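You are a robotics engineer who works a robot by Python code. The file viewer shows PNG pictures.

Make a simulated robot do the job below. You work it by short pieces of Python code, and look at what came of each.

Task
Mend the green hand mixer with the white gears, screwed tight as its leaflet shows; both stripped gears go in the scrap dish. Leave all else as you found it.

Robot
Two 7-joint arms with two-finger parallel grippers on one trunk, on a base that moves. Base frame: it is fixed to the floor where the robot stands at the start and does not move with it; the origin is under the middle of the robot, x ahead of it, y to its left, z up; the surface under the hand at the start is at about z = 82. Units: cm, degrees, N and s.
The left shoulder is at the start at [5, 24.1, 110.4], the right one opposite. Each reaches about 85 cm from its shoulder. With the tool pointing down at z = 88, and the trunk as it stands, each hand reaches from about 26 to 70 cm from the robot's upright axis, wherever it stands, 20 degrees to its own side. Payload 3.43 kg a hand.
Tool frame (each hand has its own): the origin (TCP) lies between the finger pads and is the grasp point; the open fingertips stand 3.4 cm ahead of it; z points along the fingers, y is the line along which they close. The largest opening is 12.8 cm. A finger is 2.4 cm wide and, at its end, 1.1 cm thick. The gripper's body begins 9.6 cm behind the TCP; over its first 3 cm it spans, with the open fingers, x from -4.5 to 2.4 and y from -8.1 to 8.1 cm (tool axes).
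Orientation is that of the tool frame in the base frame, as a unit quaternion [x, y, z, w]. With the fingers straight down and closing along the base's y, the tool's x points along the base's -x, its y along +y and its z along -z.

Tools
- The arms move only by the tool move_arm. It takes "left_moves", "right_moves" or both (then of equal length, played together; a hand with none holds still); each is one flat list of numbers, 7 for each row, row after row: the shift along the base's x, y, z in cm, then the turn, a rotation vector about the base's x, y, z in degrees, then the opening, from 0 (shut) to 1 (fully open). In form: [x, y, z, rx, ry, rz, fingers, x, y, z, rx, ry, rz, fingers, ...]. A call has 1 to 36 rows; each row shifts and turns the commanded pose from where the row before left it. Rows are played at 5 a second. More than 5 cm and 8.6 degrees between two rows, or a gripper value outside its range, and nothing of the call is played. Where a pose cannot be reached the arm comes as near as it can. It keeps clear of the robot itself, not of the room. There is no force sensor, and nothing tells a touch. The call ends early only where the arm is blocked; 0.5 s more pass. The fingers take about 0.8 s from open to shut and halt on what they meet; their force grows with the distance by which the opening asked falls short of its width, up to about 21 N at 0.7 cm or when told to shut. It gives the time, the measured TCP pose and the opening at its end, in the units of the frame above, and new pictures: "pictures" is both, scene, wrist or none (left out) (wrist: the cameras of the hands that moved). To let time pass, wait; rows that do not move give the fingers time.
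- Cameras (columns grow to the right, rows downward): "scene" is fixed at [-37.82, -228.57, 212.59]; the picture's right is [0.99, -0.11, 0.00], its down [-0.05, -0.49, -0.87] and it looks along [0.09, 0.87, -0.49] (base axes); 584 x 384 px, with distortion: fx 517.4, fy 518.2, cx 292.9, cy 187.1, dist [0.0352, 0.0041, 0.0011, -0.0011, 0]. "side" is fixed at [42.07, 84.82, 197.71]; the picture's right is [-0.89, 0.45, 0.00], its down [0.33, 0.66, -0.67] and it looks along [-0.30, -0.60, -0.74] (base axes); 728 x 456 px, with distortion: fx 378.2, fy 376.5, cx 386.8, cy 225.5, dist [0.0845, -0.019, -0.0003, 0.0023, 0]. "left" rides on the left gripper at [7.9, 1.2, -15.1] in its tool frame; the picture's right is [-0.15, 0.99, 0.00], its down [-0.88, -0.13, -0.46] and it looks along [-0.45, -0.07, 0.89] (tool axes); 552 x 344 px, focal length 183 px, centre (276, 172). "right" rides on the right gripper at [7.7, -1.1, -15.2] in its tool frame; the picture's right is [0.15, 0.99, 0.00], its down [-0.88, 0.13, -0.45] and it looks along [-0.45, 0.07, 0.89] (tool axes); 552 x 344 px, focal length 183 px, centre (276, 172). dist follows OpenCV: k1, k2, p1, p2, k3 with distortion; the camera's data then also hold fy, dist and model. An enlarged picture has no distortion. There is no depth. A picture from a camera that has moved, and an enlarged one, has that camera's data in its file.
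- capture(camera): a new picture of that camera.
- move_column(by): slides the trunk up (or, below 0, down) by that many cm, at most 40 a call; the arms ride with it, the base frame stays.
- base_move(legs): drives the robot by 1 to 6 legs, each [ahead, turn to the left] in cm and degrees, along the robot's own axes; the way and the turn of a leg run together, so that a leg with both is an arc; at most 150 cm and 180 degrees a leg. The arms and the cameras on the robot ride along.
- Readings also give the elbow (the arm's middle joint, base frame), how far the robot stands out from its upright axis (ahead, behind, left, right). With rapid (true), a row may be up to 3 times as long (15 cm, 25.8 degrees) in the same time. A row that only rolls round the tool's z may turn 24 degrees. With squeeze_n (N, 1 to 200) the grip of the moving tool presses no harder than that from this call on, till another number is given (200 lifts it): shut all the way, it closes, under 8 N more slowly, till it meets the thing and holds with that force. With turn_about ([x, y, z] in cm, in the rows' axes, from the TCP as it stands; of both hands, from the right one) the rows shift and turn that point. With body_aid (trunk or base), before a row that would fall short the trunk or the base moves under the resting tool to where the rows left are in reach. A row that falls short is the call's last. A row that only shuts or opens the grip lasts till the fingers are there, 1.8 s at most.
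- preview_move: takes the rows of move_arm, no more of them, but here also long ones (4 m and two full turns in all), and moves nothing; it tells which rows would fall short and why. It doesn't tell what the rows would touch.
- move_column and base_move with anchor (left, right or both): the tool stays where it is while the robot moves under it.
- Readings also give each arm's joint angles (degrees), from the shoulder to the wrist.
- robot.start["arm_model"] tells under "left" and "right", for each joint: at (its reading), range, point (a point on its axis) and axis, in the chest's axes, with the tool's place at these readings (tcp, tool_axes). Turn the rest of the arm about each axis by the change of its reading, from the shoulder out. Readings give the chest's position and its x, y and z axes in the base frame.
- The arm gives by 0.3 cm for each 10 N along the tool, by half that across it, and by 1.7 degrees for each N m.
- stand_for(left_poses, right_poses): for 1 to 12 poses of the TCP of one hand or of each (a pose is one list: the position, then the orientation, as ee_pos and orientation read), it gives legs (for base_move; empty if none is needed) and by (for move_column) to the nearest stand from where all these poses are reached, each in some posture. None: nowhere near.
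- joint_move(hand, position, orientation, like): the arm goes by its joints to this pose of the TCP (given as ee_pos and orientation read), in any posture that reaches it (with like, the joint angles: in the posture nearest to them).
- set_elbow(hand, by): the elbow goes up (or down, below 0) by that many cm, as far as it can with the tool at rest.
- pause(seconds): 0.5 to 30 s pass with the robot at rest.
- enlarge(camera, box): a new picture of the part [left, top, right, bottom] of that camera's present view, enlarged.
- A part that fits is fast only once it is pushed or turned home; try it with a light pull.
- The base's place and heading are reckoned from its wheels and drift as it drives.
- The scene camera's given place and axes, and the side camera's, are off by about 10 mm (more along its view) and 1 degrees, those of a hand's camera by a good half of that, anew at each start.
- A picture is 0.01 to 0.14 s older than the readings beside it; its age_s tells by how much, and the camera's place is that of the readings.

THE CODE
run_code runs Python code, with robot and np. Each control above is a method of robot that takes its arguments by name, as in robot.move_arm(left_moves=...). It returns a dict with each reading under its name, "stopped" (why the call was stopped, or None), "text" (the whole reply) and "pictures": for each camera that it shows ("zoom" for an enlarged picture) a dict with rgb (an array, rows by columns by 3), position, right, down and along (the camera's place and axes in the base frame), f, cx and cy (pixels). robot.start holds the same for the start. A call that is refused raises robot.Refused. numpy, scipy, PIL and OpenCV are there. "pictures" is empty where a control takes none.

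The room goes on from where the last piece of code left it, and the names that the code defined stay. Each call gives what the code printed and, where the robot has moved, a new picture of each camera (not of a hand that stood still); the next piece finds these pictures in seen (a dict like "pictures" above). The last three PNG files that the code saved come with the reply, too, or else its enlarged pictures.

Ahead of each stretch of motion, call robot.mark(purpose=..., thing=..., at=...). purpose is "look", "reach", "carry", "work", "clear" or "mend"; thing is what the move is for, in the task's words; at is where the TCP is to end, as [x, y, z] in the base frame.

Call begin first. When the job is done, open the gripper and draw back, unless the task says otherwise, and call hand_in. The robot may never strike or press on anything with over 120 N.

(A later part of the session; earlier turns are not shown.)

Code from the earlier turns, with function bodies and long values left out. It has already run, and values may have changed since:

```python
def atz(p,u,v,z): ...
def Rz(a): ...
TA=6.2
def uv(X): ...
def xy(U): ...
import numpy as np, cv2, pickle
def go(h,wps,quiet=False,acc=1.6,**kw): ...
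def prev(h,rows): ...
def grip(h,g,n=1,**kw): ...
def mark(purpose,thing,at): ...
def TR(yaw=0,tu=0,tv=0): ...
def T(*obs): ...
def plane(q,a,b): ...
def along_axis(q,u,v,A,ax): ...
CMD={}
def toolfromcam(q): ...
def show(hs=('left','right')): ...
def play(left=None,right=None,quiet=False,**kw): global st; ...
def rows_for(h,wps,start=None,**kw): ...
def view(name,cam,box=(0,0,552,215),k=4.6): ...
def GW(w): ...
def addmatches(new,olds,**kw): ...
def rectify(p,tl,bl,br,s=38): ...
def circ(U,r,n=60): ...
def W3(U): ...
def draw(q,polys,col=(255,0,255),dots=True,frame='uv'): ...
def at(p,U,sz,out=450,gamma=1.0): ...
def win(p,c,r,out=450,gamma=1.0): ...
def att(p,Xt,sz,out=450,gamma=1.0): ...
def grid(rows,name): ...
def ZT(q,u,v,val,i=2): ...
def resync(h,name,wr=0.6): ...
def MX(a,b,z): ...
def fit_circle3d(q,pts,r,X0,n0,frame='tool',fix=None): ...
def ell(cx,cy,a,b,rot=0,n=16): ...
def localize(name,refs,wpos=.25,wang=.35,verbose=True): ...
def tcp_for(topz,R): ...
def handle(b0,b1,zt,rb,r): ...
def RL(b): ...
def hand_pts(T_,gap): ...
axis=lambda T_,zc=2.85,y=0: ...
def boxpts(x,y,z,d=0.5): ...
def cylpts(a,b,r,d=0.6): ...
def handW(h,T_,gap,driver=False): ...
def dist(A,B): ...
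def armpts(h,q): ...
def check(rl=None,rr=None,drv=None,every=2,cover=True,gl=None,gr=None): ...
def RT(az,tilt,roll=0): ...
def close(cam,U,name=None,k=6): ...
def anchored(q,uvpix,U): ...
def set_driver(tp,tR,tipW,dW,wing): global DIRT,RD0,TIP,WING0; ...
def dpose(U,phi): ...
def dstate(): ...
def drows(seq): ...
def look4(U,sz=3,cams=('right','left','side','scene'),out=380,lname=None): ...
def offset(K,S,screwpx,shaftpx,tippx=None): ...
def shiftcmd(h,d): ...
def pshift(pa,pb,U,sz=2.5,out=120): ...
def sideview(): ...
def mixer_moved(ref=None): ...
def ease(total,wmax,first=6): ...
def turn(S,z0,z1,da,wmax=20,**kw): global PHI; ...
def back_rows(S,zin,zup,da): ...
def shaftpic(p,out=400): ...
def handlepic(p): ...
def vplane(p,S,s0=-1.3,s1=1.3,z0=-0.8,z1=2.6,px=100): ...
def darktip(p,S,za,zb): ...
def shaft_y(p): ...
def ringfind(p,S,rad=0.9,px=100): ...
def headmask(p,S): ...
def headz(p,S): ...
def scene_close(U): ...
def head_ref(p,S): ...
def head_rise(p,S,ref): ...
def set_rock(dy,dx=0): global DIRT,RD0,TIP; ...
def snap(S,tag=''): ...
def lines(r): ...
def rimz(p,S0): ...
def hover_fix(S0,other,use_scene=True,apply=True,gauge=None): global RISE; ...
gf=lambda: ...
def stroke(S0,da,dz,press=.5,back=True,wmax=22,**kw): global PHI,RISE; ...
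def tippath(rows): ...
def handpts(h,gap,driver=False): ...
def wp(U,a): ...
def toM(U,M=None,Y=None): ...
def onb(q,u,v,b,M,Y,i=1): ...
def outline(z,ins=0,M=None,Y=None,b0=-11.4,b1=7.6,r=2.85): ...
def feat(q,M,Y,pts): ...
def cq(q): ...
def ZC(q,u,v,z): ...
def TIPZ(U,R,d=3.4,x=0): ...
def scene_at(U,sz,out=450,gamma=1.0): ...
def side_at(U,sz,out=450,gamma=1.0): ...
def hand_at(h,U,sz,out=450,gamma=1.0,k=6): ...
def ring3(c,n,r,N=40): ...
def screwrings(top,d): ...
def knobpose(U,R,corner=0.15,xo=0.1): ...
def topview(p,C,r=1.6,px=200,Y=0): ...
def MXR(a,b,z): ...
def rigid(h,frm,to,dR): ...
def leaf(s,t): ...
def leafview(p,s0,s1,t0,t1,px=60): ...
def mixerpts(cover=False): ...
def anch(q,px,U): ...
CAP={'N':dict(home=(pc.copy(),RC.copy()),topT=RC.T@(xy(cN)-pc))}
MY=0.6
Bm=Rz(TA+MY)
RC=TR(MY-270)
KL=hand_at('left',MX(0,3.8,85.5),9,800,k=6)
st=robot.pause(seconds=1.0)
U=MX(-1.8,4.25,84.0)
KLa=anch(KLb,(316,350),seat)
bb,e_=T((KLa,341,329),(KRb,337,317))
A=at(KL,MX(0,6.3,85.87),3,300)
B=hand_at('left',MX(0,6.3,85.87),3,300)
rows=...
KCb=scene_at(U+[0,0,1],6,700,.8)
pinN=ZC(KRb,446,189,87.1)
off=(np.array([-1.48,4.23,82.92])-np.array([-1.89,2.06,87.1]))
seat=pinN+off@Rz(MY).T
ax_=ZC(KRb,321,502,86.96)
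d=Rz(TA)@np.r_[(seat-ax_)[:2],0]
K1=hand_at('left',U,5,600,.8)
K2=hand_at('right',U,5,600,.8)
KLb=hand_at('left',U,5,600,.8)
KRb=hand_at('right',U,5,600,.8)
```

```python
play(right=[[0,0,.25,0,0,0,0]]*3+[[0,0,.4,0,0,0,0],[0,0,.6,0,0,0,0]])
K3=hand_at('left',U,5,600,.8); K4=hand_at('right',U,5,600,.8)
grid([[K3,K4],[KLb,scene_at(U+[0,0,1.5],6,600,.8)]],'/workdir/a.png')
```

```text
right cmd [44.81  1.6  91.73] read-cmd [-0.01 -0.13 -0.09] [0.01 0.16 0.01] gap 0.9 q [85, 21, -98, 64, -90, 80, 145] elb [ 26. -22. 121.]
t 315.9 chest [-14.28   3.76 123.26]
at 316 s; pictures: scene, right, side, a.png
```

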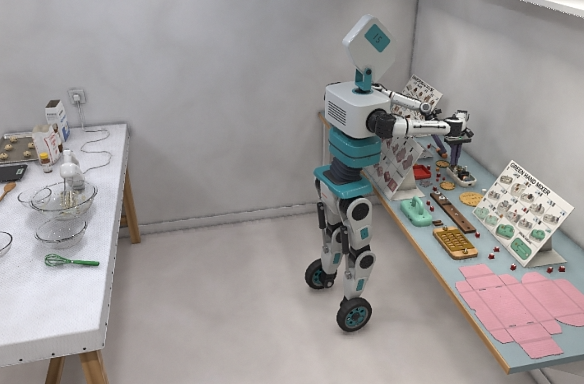

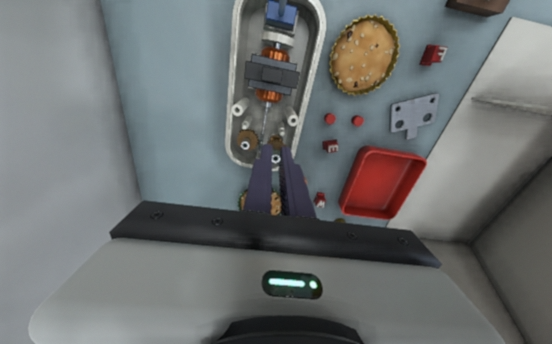

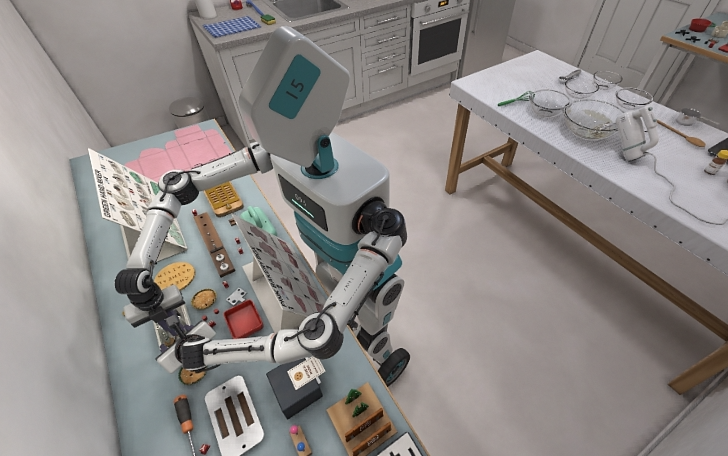

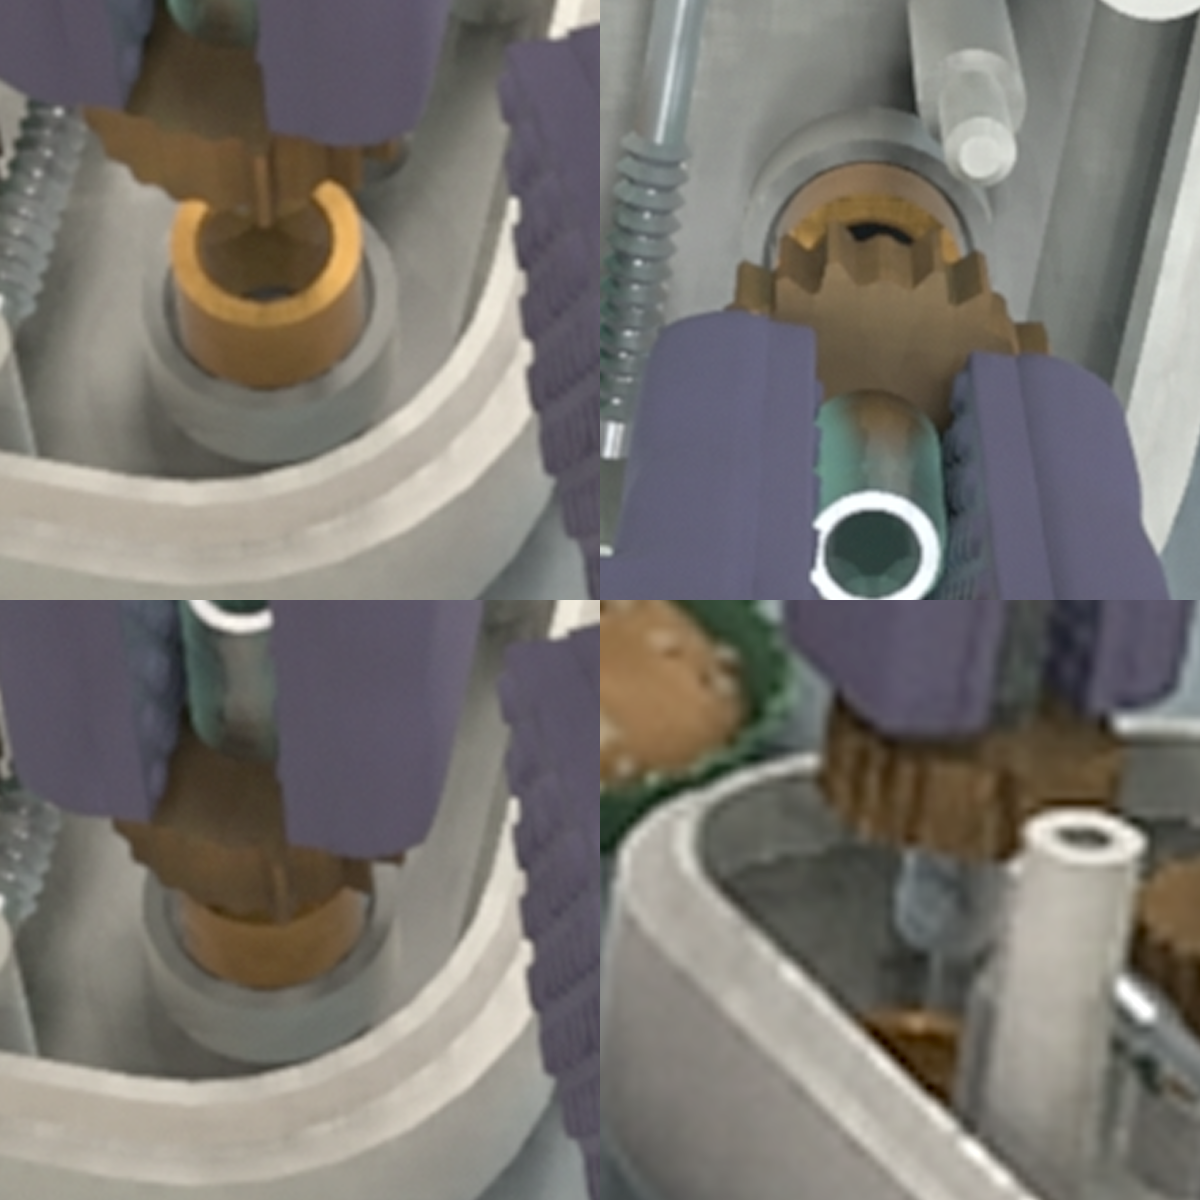

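```python
import inspect, glob
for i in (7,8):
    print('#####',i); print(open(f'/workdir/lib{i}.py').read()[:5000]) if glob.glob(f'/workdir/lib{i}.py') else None
def ps(T_): 
    return (uv(T_[0]).round(2), (Rz(-TA)@T_[1])[:,0].round(2),(Rz(-TA)@T_[1])[:,2].round(2))
for n in ['COVER_T','EJ','PLATE','KNOB_W','KNOB_O']:
    d=globals()[n]; print(n,{k:(ps(v) if isinstance(v,tuple) and len(v)==2 and np.shape(v[1])==(3,3) else v) for k,v in d.items()} if isinstance(d,dict) else d)
for k,d in CAP.items(): print(k,{k:(ps(v) if isinstance(v,tuple) and len(v)==2 and np.shape(v[1])==(3,3) else v) for k,v in d.items()})
print(st['text'] if 'text' in st else st)
```

```text
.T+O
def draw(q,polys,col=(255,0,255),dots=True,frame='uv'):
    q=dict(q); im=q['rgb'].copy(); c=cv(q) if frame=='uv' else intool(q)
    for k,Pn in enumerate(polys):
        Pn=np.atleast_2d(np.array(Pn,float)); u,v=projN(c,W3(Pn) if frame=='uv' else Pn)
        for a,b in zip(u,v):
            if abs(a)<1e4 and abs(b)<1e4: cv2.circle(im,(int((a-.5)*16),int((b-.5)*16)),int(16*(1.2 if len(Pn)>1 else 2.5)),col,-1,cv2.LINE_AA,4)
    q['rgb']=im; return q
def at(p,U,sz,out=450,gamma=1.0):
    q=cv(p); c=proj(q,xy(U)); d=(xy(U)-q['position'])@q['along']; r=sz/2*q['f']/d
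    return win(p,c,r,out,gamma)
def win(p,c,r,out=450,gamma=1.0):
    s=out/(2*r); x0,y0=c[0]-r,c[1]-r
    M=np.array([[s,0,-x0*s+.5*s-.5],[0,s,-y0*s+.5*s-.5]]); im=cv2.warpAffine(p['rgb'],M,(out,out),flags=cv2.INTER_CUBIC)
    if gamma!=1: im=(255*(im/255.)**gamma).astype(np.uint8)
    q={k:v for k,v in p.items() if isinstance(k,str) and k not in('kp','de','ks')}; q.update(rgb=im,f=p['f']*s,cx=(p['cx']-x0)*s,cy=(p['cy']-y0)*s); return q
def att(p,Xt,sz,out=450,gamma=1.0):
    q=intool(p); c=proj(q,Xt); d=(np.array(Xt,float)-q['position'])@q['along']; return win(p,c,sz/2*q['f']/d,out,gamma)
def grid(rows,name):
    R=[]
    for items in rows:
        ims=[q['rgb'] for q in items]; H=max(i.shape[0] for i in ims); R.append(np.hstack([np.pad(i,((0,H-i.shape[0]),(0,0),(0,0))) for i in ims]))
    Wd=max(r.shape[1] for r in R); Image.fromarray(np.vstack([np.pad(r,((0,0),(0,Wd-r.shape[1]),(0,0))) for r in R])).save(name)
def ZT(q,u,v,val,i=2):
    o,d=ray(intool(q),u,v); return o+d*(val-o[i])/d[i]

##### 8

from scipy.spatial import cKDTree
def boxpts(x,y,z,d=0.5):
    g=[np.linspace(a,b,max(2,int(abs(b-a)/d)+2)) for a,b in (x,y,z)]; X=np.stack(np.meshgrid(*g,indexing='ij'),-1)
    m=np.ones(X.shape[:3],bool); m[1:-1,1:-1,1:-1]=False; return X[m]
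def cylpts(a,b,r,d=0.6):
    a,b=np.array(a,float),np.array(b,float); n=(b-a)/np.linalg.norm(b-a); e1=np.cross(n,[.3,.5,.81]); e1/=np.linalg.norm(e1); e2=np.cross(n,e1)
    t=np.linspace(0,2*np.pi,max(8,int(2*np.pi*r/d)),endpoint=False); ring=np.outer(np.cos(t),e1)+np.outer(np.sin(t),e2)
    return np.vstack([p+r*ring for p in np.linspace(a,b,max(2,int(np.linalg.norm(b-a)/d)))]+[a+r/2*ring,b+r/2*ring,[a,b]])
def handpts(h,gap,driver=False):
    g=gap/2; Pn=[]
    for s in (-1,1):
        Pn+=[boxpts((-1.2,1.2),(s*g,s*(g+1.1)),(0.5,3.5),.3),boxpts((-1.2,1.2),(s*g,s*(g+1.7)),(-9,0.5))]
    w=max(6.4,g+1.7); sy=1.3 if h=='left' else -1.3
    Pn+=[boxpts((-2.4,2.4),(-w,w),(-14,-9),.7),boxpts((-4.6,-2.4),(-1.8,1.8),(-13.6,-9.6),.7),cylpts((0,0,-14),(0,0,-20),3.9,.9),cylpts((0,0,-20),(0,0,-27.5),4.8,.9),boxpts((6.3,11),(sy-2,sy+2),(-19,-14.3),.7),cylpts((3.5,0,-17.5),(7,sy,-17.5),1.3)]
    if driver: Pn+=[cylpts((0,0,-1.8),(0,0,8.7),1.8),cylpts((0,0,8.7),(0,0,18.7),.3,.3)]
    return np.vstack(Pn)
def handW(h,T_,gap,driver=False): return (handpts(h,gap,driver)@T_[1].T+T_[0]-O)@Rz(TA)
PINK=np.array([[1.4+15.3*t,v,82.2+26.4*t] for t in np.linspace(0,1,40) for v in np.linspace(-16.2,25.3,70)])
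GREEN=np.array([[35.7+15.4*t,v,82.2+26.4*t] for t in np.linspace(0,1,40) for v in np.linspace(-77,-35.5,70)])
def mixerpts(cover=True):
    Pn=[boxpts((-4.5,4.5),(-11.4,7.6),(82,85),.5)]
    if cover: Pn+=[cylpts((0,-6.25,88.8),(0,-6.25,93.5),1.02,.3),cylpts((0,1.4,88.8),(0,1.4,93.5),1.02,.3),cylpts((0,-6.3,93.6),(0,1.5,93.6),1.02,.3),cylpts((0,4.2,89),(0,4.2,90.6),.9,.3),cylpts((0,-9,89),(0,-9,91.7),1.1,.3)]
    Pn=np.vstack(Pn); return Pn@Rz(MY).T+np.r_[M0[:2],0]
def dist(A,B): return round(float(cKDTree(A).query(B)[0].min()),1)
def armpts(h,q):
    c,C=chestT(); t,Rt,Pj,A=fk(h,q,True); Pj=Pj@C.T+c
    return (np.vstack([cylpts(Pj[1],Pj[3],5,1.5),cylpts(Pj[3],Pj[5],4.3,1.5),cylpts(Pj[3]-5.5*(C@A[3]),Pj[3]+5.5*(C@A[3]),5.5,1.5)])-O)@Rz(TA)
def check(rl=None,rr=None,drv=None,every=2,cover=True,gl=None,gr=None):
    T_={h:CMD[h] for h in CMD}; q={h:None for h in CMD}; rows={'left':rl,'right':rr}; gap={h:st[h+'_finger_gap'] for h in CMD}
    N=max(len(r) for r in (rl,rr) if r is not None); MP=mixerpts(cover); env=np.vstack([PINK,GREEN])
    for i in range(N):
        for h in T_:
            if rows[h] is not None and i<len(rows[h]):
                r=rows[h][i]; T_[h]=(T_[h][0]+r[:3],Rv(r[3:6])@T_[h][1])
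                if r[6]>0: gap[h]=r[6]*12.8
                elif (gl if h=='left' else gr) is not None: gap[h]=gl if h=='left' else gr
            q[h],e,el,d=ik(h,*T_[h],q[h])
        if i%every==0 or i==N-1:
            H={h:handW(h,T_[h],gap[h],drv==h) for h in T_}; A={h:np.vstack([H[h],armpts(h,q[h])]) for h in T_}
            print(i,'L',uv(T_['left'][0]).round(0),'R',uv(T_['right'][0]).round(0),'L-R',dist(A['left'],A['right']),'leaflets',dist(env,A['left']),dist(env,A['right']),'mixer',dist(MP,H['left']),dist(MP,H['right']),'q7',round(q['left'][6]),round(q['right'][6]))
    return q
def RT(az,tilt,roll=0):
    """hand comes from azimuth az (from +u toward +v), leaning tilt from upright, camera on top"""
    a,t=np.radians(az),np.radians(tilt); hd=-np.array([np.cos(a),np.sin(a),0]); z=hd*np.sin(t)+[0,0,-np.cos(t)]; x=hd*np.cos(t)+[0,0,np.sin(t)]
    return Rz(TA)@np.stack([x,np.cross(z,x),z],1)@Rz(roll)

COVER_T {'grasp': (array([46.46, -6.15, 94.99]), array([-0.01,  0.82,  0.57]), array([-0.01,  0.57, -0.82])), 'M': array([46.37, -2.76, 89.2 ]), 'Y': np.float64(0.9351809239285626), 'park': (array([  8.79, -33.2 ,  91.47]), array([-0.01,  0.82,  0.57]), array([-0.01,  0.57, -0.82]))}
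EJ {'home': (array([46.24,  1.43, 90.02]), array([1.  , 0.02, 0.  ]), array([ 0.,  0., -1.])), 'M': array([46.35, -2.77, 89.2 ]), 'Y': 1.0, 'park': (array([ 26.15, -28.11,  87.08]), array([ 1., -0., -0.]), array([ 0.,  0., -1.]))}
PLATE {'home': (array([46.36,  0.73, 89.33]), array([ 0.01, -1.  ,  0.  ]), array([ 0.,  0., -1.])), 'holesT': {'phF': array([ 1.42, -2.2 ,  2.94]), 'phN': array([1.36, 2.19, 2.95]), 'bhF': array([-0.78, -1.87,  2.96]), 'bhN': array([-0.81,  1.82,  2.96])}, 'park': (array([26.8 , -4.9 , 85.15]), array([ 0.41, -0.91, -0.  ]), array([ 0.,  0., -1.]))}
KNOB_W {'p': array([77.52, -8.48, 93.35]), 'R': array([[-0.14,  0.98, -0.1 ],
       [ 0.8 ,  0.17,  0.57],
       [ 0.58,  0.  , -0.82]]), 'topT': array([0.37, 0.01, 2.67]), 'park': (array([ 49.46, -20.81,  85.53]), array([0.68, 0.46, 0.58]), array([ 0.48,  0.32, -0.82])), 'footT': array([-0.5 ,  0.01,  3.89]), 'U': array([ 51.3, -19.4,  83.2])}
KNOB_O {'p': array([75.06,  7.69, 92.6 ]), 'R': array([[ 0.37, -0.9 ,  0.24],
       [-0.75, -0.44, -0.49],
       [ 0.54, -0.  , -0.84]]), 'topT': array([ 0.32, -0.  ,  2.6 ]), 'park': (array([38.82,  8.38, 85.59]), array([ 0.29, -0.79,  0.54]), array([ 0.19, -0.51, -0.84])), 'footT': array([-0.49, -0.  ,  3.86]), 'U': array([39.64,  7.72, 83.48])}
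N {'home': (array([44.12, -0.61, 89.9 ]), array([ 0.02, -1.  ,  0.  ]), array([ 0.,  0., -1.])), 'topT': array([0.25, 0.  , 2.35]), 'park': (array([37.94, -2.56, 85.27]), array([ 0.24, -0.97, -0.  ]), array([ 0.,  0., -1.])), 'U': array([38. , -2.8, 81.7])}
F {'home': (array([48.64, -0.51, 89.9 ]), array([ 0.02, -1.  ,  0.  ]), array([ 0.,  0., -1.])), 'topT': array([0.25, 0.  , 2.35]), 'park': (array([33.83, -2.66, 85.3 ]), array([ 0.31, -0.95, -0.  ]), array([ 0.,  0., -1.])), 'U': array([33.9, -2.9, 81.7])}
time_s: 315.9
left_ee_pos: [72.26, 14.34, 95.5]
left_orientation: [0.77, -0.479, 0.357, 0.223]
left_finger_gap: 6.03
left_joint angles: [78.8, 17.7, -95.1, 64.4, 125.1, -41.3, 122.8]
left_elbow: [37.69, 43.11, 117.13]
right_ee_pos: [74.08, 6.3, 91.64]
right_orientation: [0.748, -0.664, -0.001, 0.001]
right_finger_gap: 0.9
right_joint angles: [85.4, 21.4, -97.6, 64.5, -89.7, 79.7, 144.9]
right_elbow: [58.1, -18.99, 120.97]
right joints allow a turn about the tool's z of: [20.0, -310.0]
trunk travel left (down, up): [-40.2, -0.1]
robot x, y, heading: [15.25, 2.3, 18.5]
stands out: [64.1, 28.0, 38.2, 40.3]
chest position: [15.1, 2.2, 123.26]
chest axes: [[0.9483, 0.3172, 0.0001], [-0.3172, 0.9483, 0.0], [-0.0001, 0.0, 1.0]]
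at 316 s; pictures: none, as the robot has not moved
```

```python
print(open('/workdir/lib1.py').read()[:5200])
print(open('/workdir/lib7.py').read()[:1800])
a=side_at(np.array([38,-6,84.]),50,800); b=scene_at(np.array([38,-6,84.]),50,700)
grid([[a,b]],'/workdir/a.png')
c=hand_at('left',MX(0,3,85),12,700); d=hand_at('right',MX(0,3,85),14,700)
grid([[c,d]],'/workdir/b.png')
```

```text
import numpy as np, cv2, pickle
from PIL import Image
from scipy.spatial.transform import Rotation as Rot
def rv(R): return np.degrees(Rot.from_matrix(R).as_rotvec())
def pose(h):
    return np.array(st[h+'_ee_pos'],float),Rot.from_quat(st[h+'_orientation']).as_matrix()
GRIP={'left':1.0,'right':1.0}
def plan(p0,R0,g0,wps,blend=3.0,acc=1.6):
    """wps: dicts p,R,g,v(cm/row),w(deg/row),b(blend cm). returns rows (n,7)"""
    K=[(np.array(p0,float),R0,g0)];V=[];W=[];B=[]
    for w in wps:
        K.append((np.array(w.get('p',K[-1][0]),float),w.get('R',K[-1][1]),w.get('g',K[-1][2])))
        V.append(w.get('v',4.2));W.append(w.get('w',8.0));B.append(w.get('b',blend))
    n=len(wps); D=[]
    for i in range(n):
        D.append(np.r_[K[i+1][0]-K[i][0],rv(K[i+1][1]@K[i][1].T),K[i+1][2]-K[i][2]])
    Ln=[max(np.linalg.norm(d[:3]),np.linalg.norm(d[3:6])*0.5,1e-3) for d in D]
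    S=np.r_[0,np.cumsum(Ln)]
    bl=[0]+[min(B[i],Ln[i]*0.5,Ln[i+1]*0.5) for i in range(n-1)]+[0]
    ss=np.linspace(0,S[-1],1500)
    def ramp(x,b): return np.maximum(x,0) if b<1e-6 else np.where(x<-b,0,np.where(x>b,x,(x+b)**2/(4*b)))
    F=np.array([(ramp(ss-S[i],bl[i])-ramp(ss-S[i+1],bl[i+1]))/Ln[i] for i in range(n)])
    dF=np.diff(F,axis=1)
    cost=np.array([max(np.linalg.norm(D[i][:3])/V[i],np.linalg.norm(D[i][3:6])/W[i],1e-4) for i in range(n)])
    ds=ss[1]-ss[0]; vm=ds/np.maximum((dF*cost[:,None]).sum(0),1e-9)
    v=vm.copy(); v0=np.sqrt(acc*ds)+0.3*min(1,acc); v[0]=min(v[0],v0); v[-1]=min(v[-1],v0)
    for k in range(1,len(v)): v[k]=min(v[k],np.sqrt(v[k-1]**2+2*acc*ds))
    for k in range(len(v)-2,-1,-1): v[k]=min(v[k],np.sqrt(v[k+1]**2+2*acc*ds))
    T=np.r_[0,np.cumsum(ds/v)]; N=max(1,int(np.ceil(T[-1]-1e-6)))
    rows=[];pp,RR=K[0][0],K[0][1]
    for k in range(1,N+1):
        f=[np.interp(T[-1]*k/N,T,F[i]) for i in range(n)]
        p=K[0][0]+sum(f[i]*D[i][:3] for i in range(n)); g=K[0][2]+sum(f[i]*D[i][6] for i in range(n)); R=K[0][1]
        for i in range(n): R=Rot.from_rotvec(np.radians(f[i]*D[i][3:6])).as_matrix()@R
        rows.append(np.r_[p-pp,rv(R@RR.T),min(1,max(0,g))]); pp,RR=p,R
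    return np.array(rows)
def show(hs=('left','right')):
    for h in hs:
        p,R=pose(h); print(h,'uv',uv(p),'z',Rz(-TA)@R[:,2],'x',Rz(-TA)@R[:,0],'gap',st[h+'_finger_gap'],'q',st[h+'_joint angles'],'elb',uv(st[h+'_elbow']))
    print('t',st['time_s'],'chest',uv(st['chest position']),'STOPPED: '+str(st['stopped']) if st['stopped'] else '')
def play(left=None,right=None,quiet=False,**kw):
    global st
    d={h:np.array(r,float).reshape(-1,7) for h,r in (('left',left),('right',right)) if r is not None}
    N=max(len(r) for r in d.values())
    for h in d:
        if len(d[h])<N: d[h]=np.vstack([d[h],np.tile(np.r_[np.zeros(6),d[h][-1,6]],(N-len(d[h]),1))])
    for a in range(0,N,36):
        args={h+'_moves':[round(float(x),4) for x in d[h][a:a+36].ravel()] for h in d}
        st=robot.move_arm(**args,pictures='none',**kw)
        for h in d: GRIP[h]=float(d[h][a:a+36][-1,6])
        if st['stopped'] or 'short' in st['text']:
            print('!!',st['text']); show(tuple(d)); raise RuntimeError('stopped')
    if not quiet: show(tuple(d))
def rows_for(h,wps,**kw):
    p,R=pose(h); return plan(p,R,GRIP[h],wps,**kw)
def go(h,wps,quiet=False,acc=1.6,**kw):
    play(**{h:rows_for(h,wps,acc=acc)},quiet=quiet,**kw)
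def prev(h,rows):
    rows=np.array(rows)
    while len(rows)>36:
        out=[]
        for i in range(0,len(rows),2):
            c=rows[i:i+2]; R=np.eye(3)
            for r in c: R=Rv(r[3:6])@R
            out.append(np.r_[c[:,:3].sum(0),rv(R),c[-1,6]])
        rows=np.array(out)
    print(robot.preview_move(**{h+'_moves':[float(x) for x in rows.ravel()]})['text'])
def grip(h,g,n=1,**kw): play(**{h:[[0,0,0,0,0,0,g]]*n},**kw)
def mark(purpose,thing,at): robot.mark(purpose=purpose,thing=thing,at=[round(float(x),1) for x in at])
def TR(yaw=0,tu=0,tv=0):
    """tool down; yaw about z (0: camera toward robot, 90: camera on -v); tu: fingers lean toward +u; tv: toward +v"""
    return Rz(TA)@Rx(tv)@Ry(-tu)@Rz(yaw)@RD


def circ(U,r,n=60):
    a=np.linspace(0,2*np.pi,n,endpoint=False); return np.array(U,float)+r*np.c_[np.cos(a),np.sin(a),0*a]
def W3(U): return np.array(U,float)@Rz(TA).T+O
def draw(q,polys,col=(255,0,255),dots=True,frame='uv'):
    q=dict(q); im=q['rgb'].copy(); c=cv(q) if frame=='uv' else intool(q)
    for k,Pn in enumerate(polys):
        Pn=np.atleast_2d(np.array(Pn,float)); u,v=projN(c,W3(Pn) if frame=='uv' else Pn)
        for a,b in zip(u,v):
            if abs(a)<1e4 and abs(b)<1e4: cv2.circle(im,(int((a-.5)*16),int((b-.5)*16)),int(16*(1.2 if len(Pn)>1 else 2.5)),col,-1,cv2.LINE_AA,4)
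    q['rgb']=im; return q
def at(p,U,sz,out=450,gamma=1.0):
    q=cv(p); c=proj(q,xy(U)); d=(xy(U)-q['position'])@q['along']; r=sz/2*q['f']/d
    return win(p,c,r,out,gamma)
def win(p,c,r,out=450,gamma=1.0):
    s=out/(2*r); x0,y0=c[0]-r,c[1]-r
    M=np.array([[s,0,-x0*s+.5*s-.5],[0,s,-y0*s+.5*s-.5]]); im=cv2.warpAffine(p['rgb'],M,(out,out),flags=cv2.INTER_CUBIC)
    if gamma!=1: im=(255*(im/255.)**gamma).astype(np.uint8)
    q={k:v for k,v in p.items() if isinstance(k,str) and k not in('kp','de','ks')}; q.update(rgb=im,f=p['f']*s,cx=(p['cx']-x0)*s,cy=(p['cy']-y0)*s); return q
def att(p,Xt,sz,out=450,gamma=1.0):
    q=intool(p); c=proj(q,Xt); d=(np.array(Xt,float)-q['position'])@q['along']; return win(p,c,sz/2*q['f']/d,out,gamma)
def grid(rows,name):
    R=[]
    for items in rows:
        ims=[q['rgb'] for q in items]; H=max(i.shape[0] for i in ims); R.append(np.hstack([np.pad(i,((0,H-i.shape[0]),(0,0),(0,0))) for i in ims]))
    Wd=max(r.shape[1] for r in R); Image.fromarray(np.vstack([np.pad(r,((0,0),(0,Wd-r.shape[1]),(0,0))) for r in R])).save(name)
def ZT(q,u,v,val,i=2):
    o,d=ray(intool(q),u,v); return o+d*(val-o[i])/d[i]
at 316 s; pictures: a.png, b.png
```

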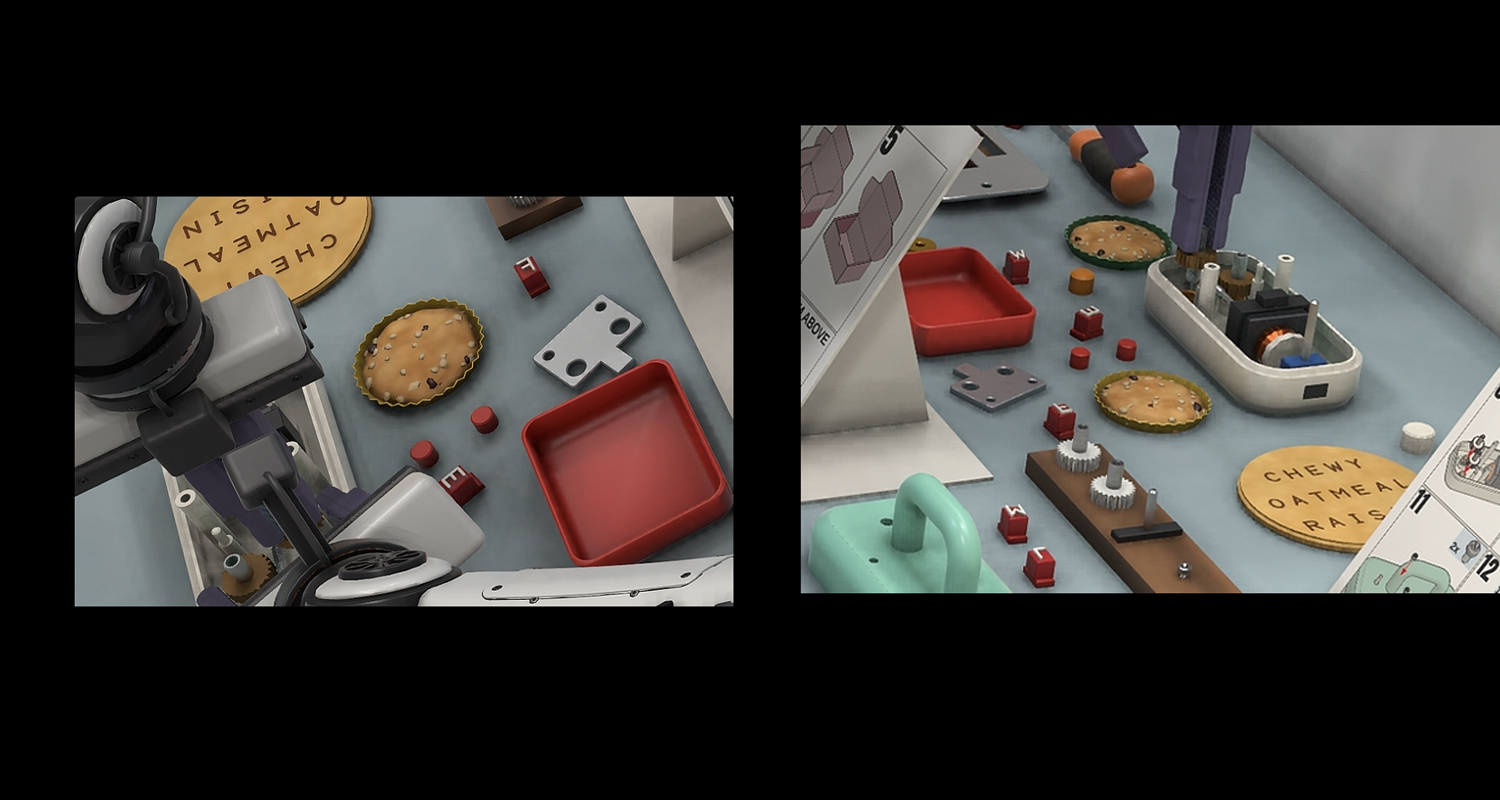

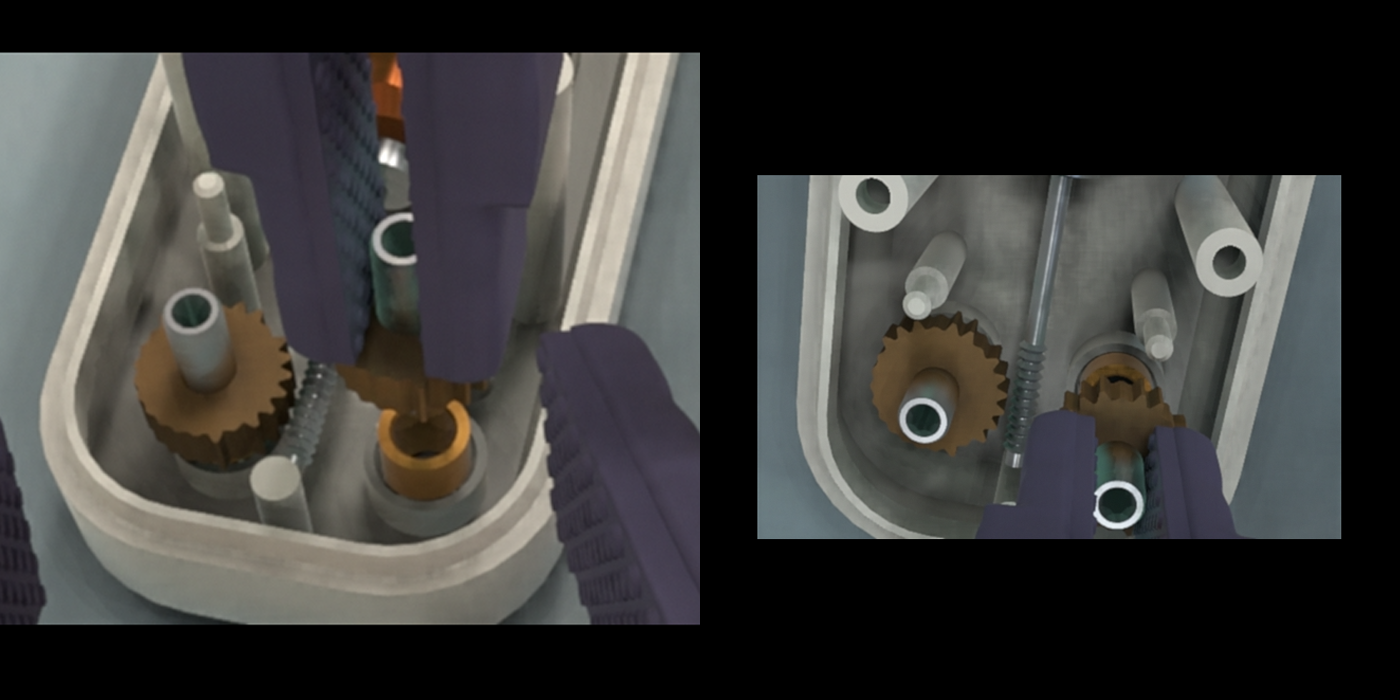

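```python
print('far shaft top R',ZC(close('right',MX(0,3,85),None,6),0,0,86.73) if 0 else '')
qr=close('right',MX(2.2,4.2,86.7),None,6); ql=close('left',MX(2.2,4.2,86.7),None,6)
A=at(cq(qr),MX(2.2,4.2,86.73),3,450); B=at(cq(ql),MX(2.2,4.2,86.73),3,450)
A=draw(A,[circ(MX(2.2,4.2,86.73),.46)]); B=draw(B,[circ(MX(2.2,4.2,86.73),.46)])
S_=side_at(np.array([27.7,5.8,83.]),16,450)
grid([[A,B,S_]],'/workdir/a.png')
print(MX(2.2,4.2,86.73))
for px in [(0,0)]: pass
RDISH=TR(-232)
p0=uv(CMD['right'][0])
wps=[dict(p=xy(p0+[0,0,3.2]),v=2.0,b=1.5),dict(p=xy([29,3.8,94.5]),R=RDISH,b=3),dict(p=xy([28.6,3.8,88.9]),v=2.2)]
rr=rows_for('right',wps); print(len(rr)); check(None,rr,every=1,cover=False,gr=.9); prev('right',rr)
```

```text
far shaft top R 
[48.51  1.54 86.73]
10
0 L [44.  9. 96.] R [45.  2. 93.] L-R 2.4 leaflets 9.1 9.1 mixer 7.3 2.7 q7 123 145
1 L [44.  9. 96.] R [44.  2. 95.] L-R 2.2 leaflets 9.1 9.7 mixer 7.3 3.7 q7 123 146
2 L [44.  9. 96.] R [42.  2. 95.] L-R 1.7 leaflets 9.1 10.2 mixer 7.3 4.3 q7 123 145
3 L [44.  9. 96.] R [39.  2. 95.] L-R 1.1 leaflets 9.1 10.6 mixer 7.3 5.6 q7 123 144
4 L [44.  9. 96.] R [35.  3. 95.] L-R 3.6 leaflets 9.1 10.9 mixer 7.3 7.5 q7 123 143
5 L [44.  9. 96.] R [32.  3. 95.] L-R 3.6 leaflets 9.1 8.6 mixer 7.3 9.8 q7 123 141
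6 L [44.  9. 96.] R [30.  4. 94.] L-R 4.0 leaflets 9.1 6.4 mixer 7.3 11.4 q7 123 140
7 L [44.  9. 96.] R [29.  4. 92.] L-R 4.5 leaflets 9.1 6.1 mixer 7.3 11.5 q7 123 140
8 L [44.  9. 96.] R [29.  4. 90.] L-R 4.7 leaflets 9.1 7.0 mixer 7.3 11.2 q7 123 141
9 L [44.  9. 96.] R [29.  4. 89.] L-R 4.7 leaflets 9.1 7.1 mixer 7.3 11.2 q7 123 141
every row is in reach
at 316 s; pictures: scene, side, a.png
```

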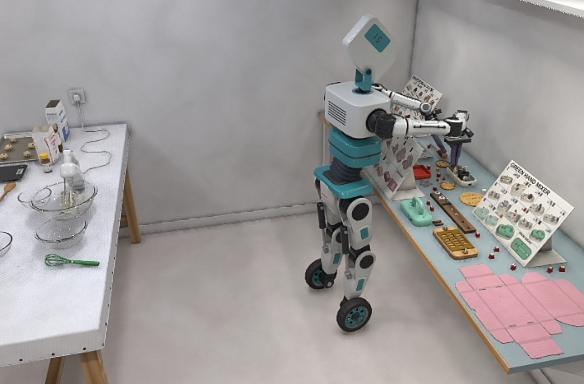

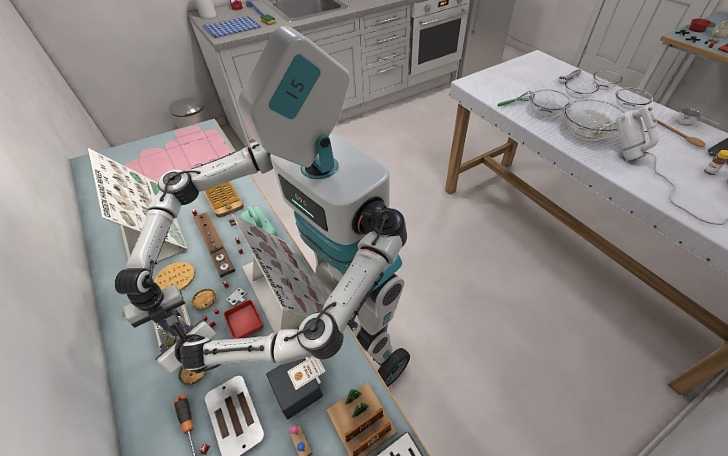

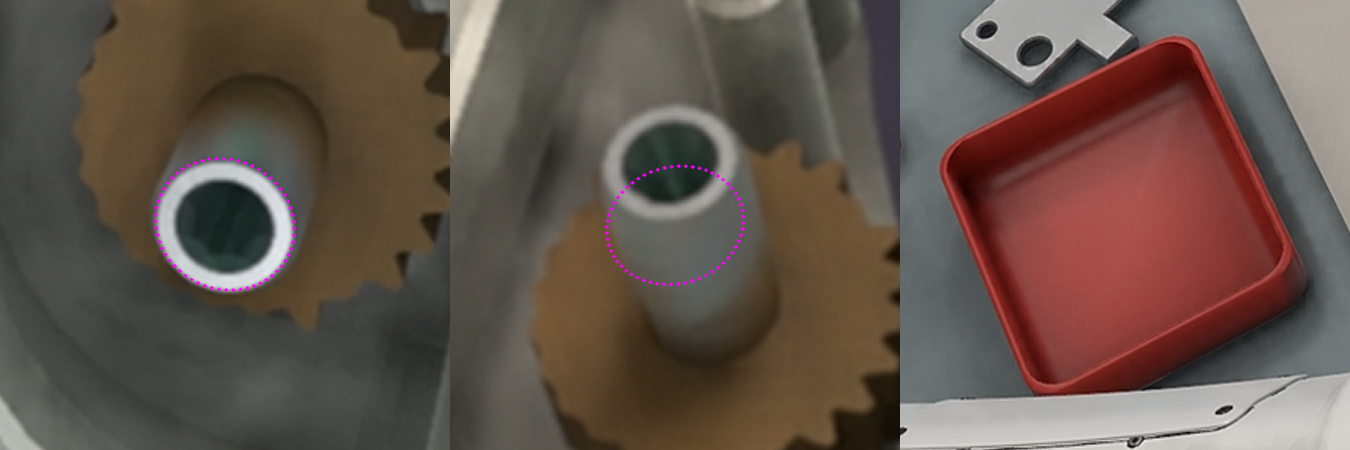

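```python
FARG=ZC(qr,*[0,0],86.73) if 0 else uv(atz(A,223,226,86.73)); print(FARG)
wps=[dict(p=xy(p0+[0,0,3.0]),v=2.0,b=1.2),dict(p=xy([37,0.6,94.6]),R=TR(-254),b=3),dict(p=xy([29,3.6,94.0]),R=RDISH,b=2.5),dict(p=xy([28.4,3.8,89.0]),v=2.0)]
rr=rows_for('right',wps); print(len(rr)); check(None,rr,every=1,cover=False,gr=.9)
```

```text
[48.52  1.55 86.73]
10
0 L [44.  9. 96.] R [45.  2. 93.] L-R 2.4 leaflets 9.1 9.1 mixer 7.3 2.7 q7 123 145
1 L [44.  9. 96.] R [44.  2. 95.] L-R 2.3 leaflets 9.1 9.7 mixer 7.3 3.6 q7 123 146
2 L [44.  9. 96.] R [41.  1. 95.] L-R 2.4 leaflets 9.1 10.5 mixer 7.3 3.6 q7 123 146
3 L [44.  9. 96.] R [37.  1. 95.] L-R 3.0 leaflets 9.1 11.2 mixer 7.3 5.2 q7 123 145
4 L [44.  9. 96.] R [34.  2. 94.] L-R 5.1 leaflets 9.1 10.9 mixer 7.3 7.9 q7 123 144
5 L [44.  9. 96.] R [32.  3. 94.] L-R 4.4 leaflets 9.1 8.2 mixer 7.3 9.8 q7 123 142
6 L [44.  9. 96.] R [30.  3. 94.] L-R 4.2 leaflets 9.1 6.3 mixer 7.3 11.4 q7 123 141
7 L [44.  9. 96.] R [29.  4. 92.] L-R 4.7 leaflets 9.1 6.1 mixer 7.3 11.5 q7 123 140
8 L [44.  9. 96.] R [29.  4. 90.] L-R 4.8 leaflets 9.1 6.8 mixer 7.3 11.4 q7 123 141
9 L [44.  9. 96.] R [28.  4. 89.] L-R 4.9 leaflets 9.1 6.9 mixer 7.3 11.4 q7 123 141
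at 316 s; pictures: none, as the robot has not moved
```

```python
mark('carry','first stripped gear to the scrap dish',xy([28.4,3.8,89.0]))
play(right=rr)
a=hand_at('right',np.array([28.4,3.8,83.]),14,600); b=scene_at(np.array([28.4,3.8,84.]),14,600)
grid([[a,b]],'/workdir/a.png')
```

```text
right cmd [28.4  3.8 89. ] read-cmd [-0.06  0.04  0.06] [0.01 0.26 0.  ] gap 0.9 q [86, 28, -104, 103, -97, 76, 141] elb [ 26. -25. 120.]
t 318.3 chest [-14.21   3.82 122.91]
at 318 s; pictures: scene, right, side, a.png
```

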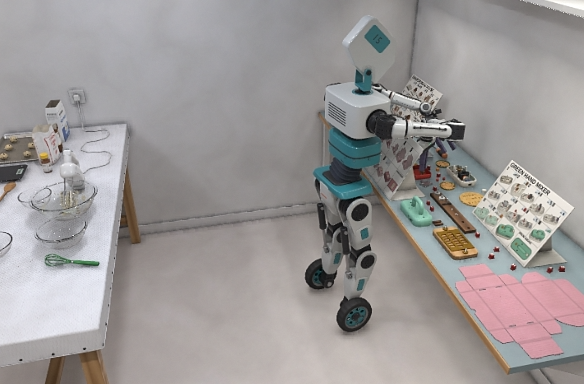

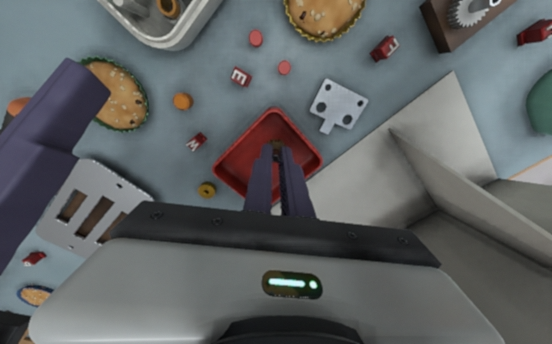

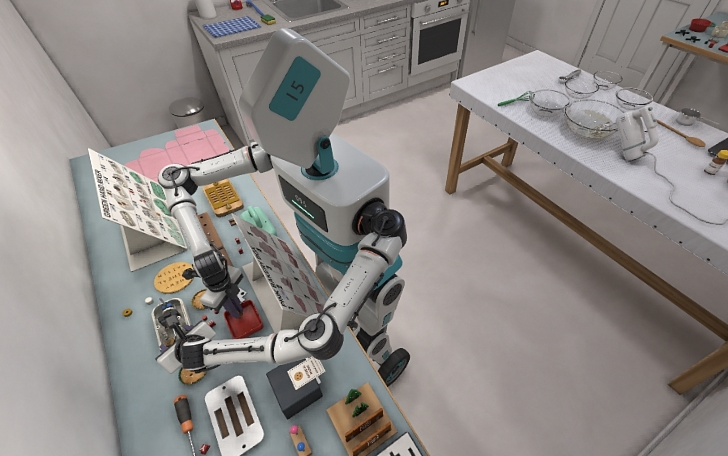

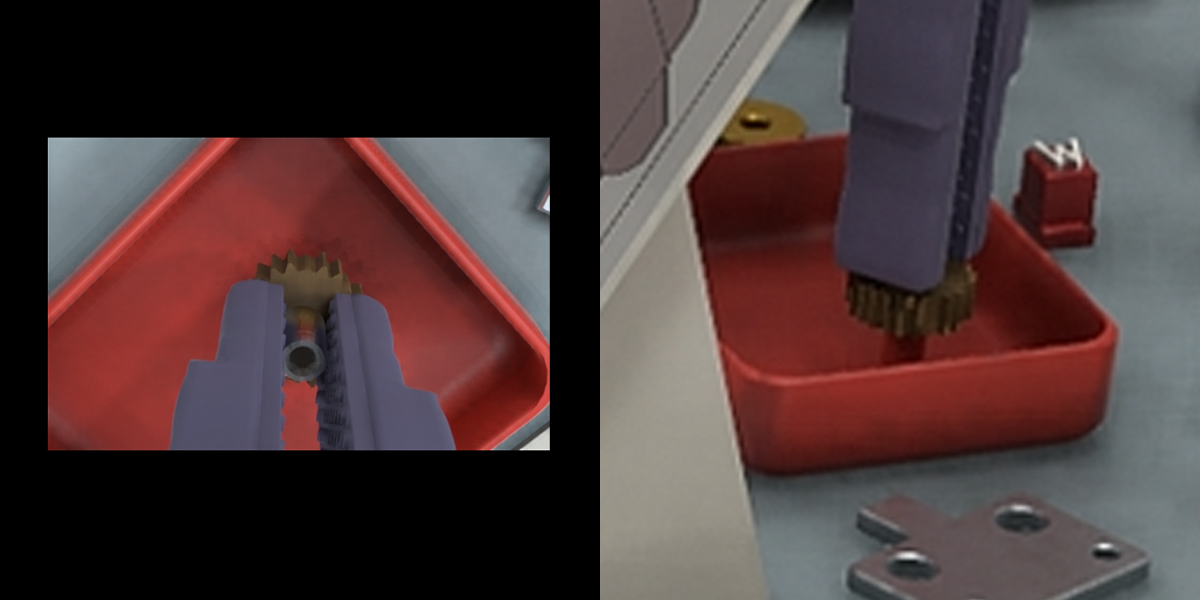

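```python
go('right',[dict(p=xy([28.4,3.8,88.68]),v=.4)],quiet=True)
mark('clear','first stripped gear',xy([28.4,3.8,93.]))
grip('right',GW(1.75),quiet=True)
HOV=np.r_[FARG[:2],91.15]
wps=[dict(p=xy([28.4,3.8,93.2]),v=2.5,b=1.5),dict(p=xy([37,0.6,94.2]),R=TR(-254),b=3),dict(p=xy([FARG[0]-.5,FARG[1]-.2,93.6]),R=RC,b=1.5),dict(p=xy(HOV),v=1.5)]
rr=rows_for('right',wps); check(None,rr,every=2,cover=False)
mark('reach','second stripped gear',xy(HOV-[0,0,2]))
play(right=rr)
qr=close('right',FARG,None,6); A=draw(at(cq(qr),FARG,4,500),[circ(FARG,.46)])
B=hand_at('left',MX(1,4.2,85.5),8,500); C_=side_at(np.array([28,4.5,83.]),14,500)
grid([[A,B,C_]],'/workdir/a.png')
```

```text
0 L [44.  9. 96.] R [28.  4. 90.] L-R 4.9 leaflets 9.2 6.8 mixer 7.3 11.1 q7 124 141
2 L [44.  9. 96.] R [30.  3. 93.] L-R 4.1 leaflets 9.2 7.0 mixer 7.3 10.3 q7 124 142
4 L [44.  9. 96.] R [36.  1. 94.] L-R 3.3 leaflets 9.2 11.2 mixer 7.3 5.5 q7 124 145
6 L [44.  9. 96.] R [44.  1. 94.] L-R 2.8 leaflets 9.2 9.6 mixer 7.3 2.7 q7 124 141
8 L [44.  9. 96.] R [48.  1. 92.] L-R 4.3 leaflets 9.2 8.1 mixer 7.3 2.4 q7 124 137
9 L [44.  9. 96.] R [49.  2. 91.] L-R 4.4 leaflets 9.2 7.6 mixer 7.3 2.4 q7 124 136
right cmd [48.52  1.55 91.15] read-cmd [ 0.05  0.13 -0.06] [0.1  0.4  0.33] gap 1.74 q [85, 15, -97, 48, -88, 80, 135] elb [ 27. -18. 120.]
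t 321.9 chest [-14.21   3.81 122.92]
at 322 s; pictures: scene, right, side, a.png
```

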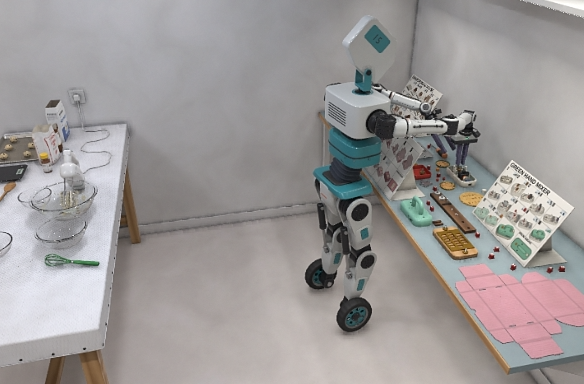

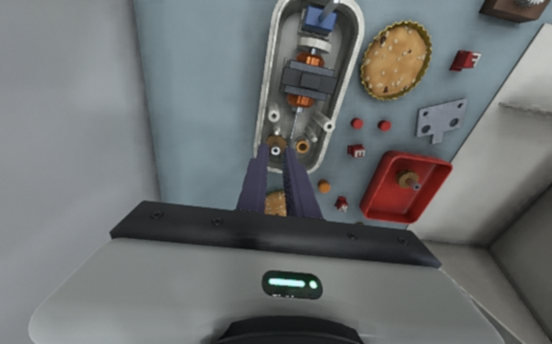

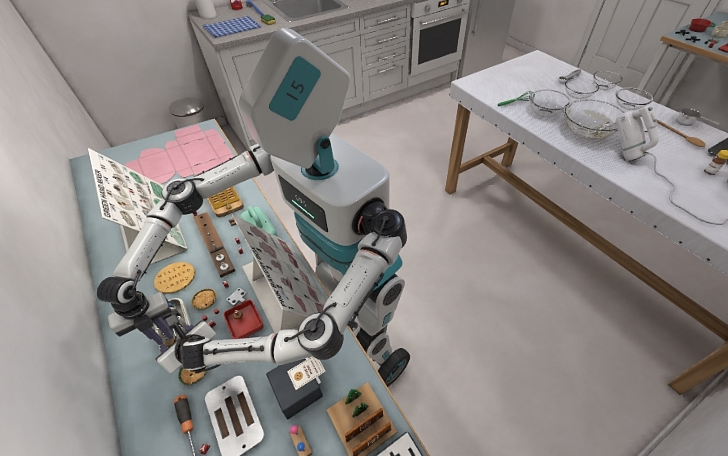

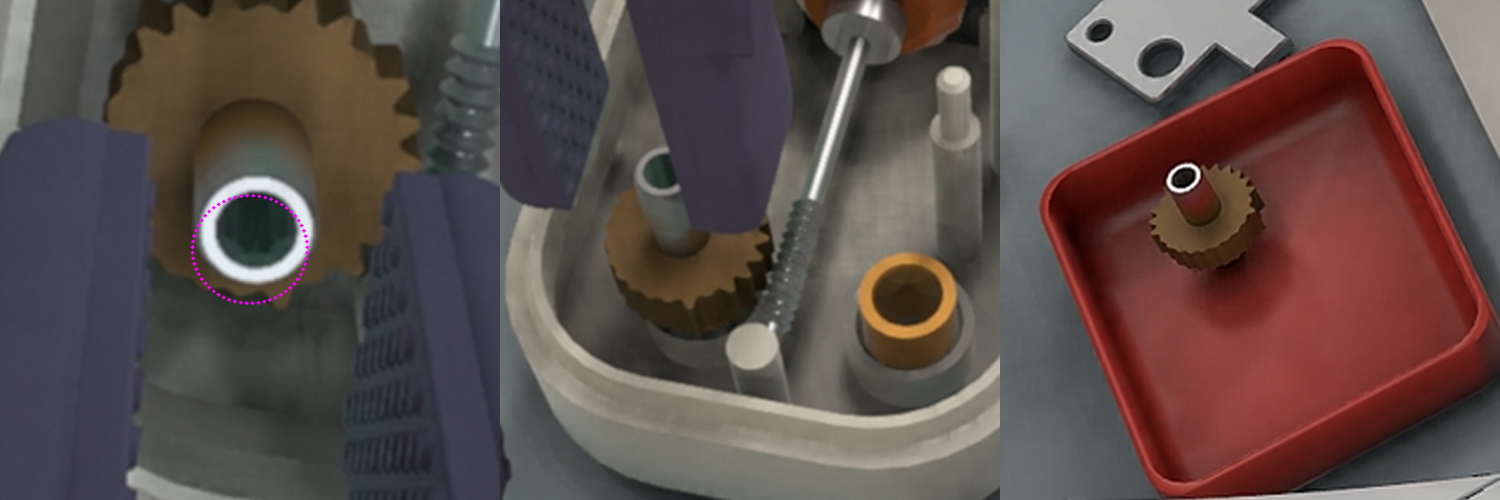

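```python
A=at(cq(qr),FARG,4,500); G2=uv(atz(A,256,229,86.73)); print(G2, toM(G2) if 'toM' in globals() else '')
tgt=np.r_[G2[0],G2[1]+0.03,89.2]
go('right',[dict(p=xy(tgt),v=0.9)])
qr=close('right',G2,None,6); A=draw(at(cq(qr),G2,4,500),[circ(G2,.46)])
B=hand_at('left',MX(1,4.2,85.5),8,500)
print(ZT(at(qr,G2,4,500),250,250,2.47))
grid([[A,B]],'/workdir/a.png')
```

```text
[48.5   1.37 86.73] [ 2.19  4.03 86.73]
right cmd [48.5  1.4 89.2] read-cmd [ 0.16  0.24 -0.07] [0.02 0.32 0.26] gap 1.75 q [83, 14, -98, 47, -88, 78, 134] elb [ 27. -18. 119.]
t 322.8 chest [-14.21   3.82 122.92] 
[0.05 0.01 2.47]
at 323 s; pictures: scene, right, side, a.png
```

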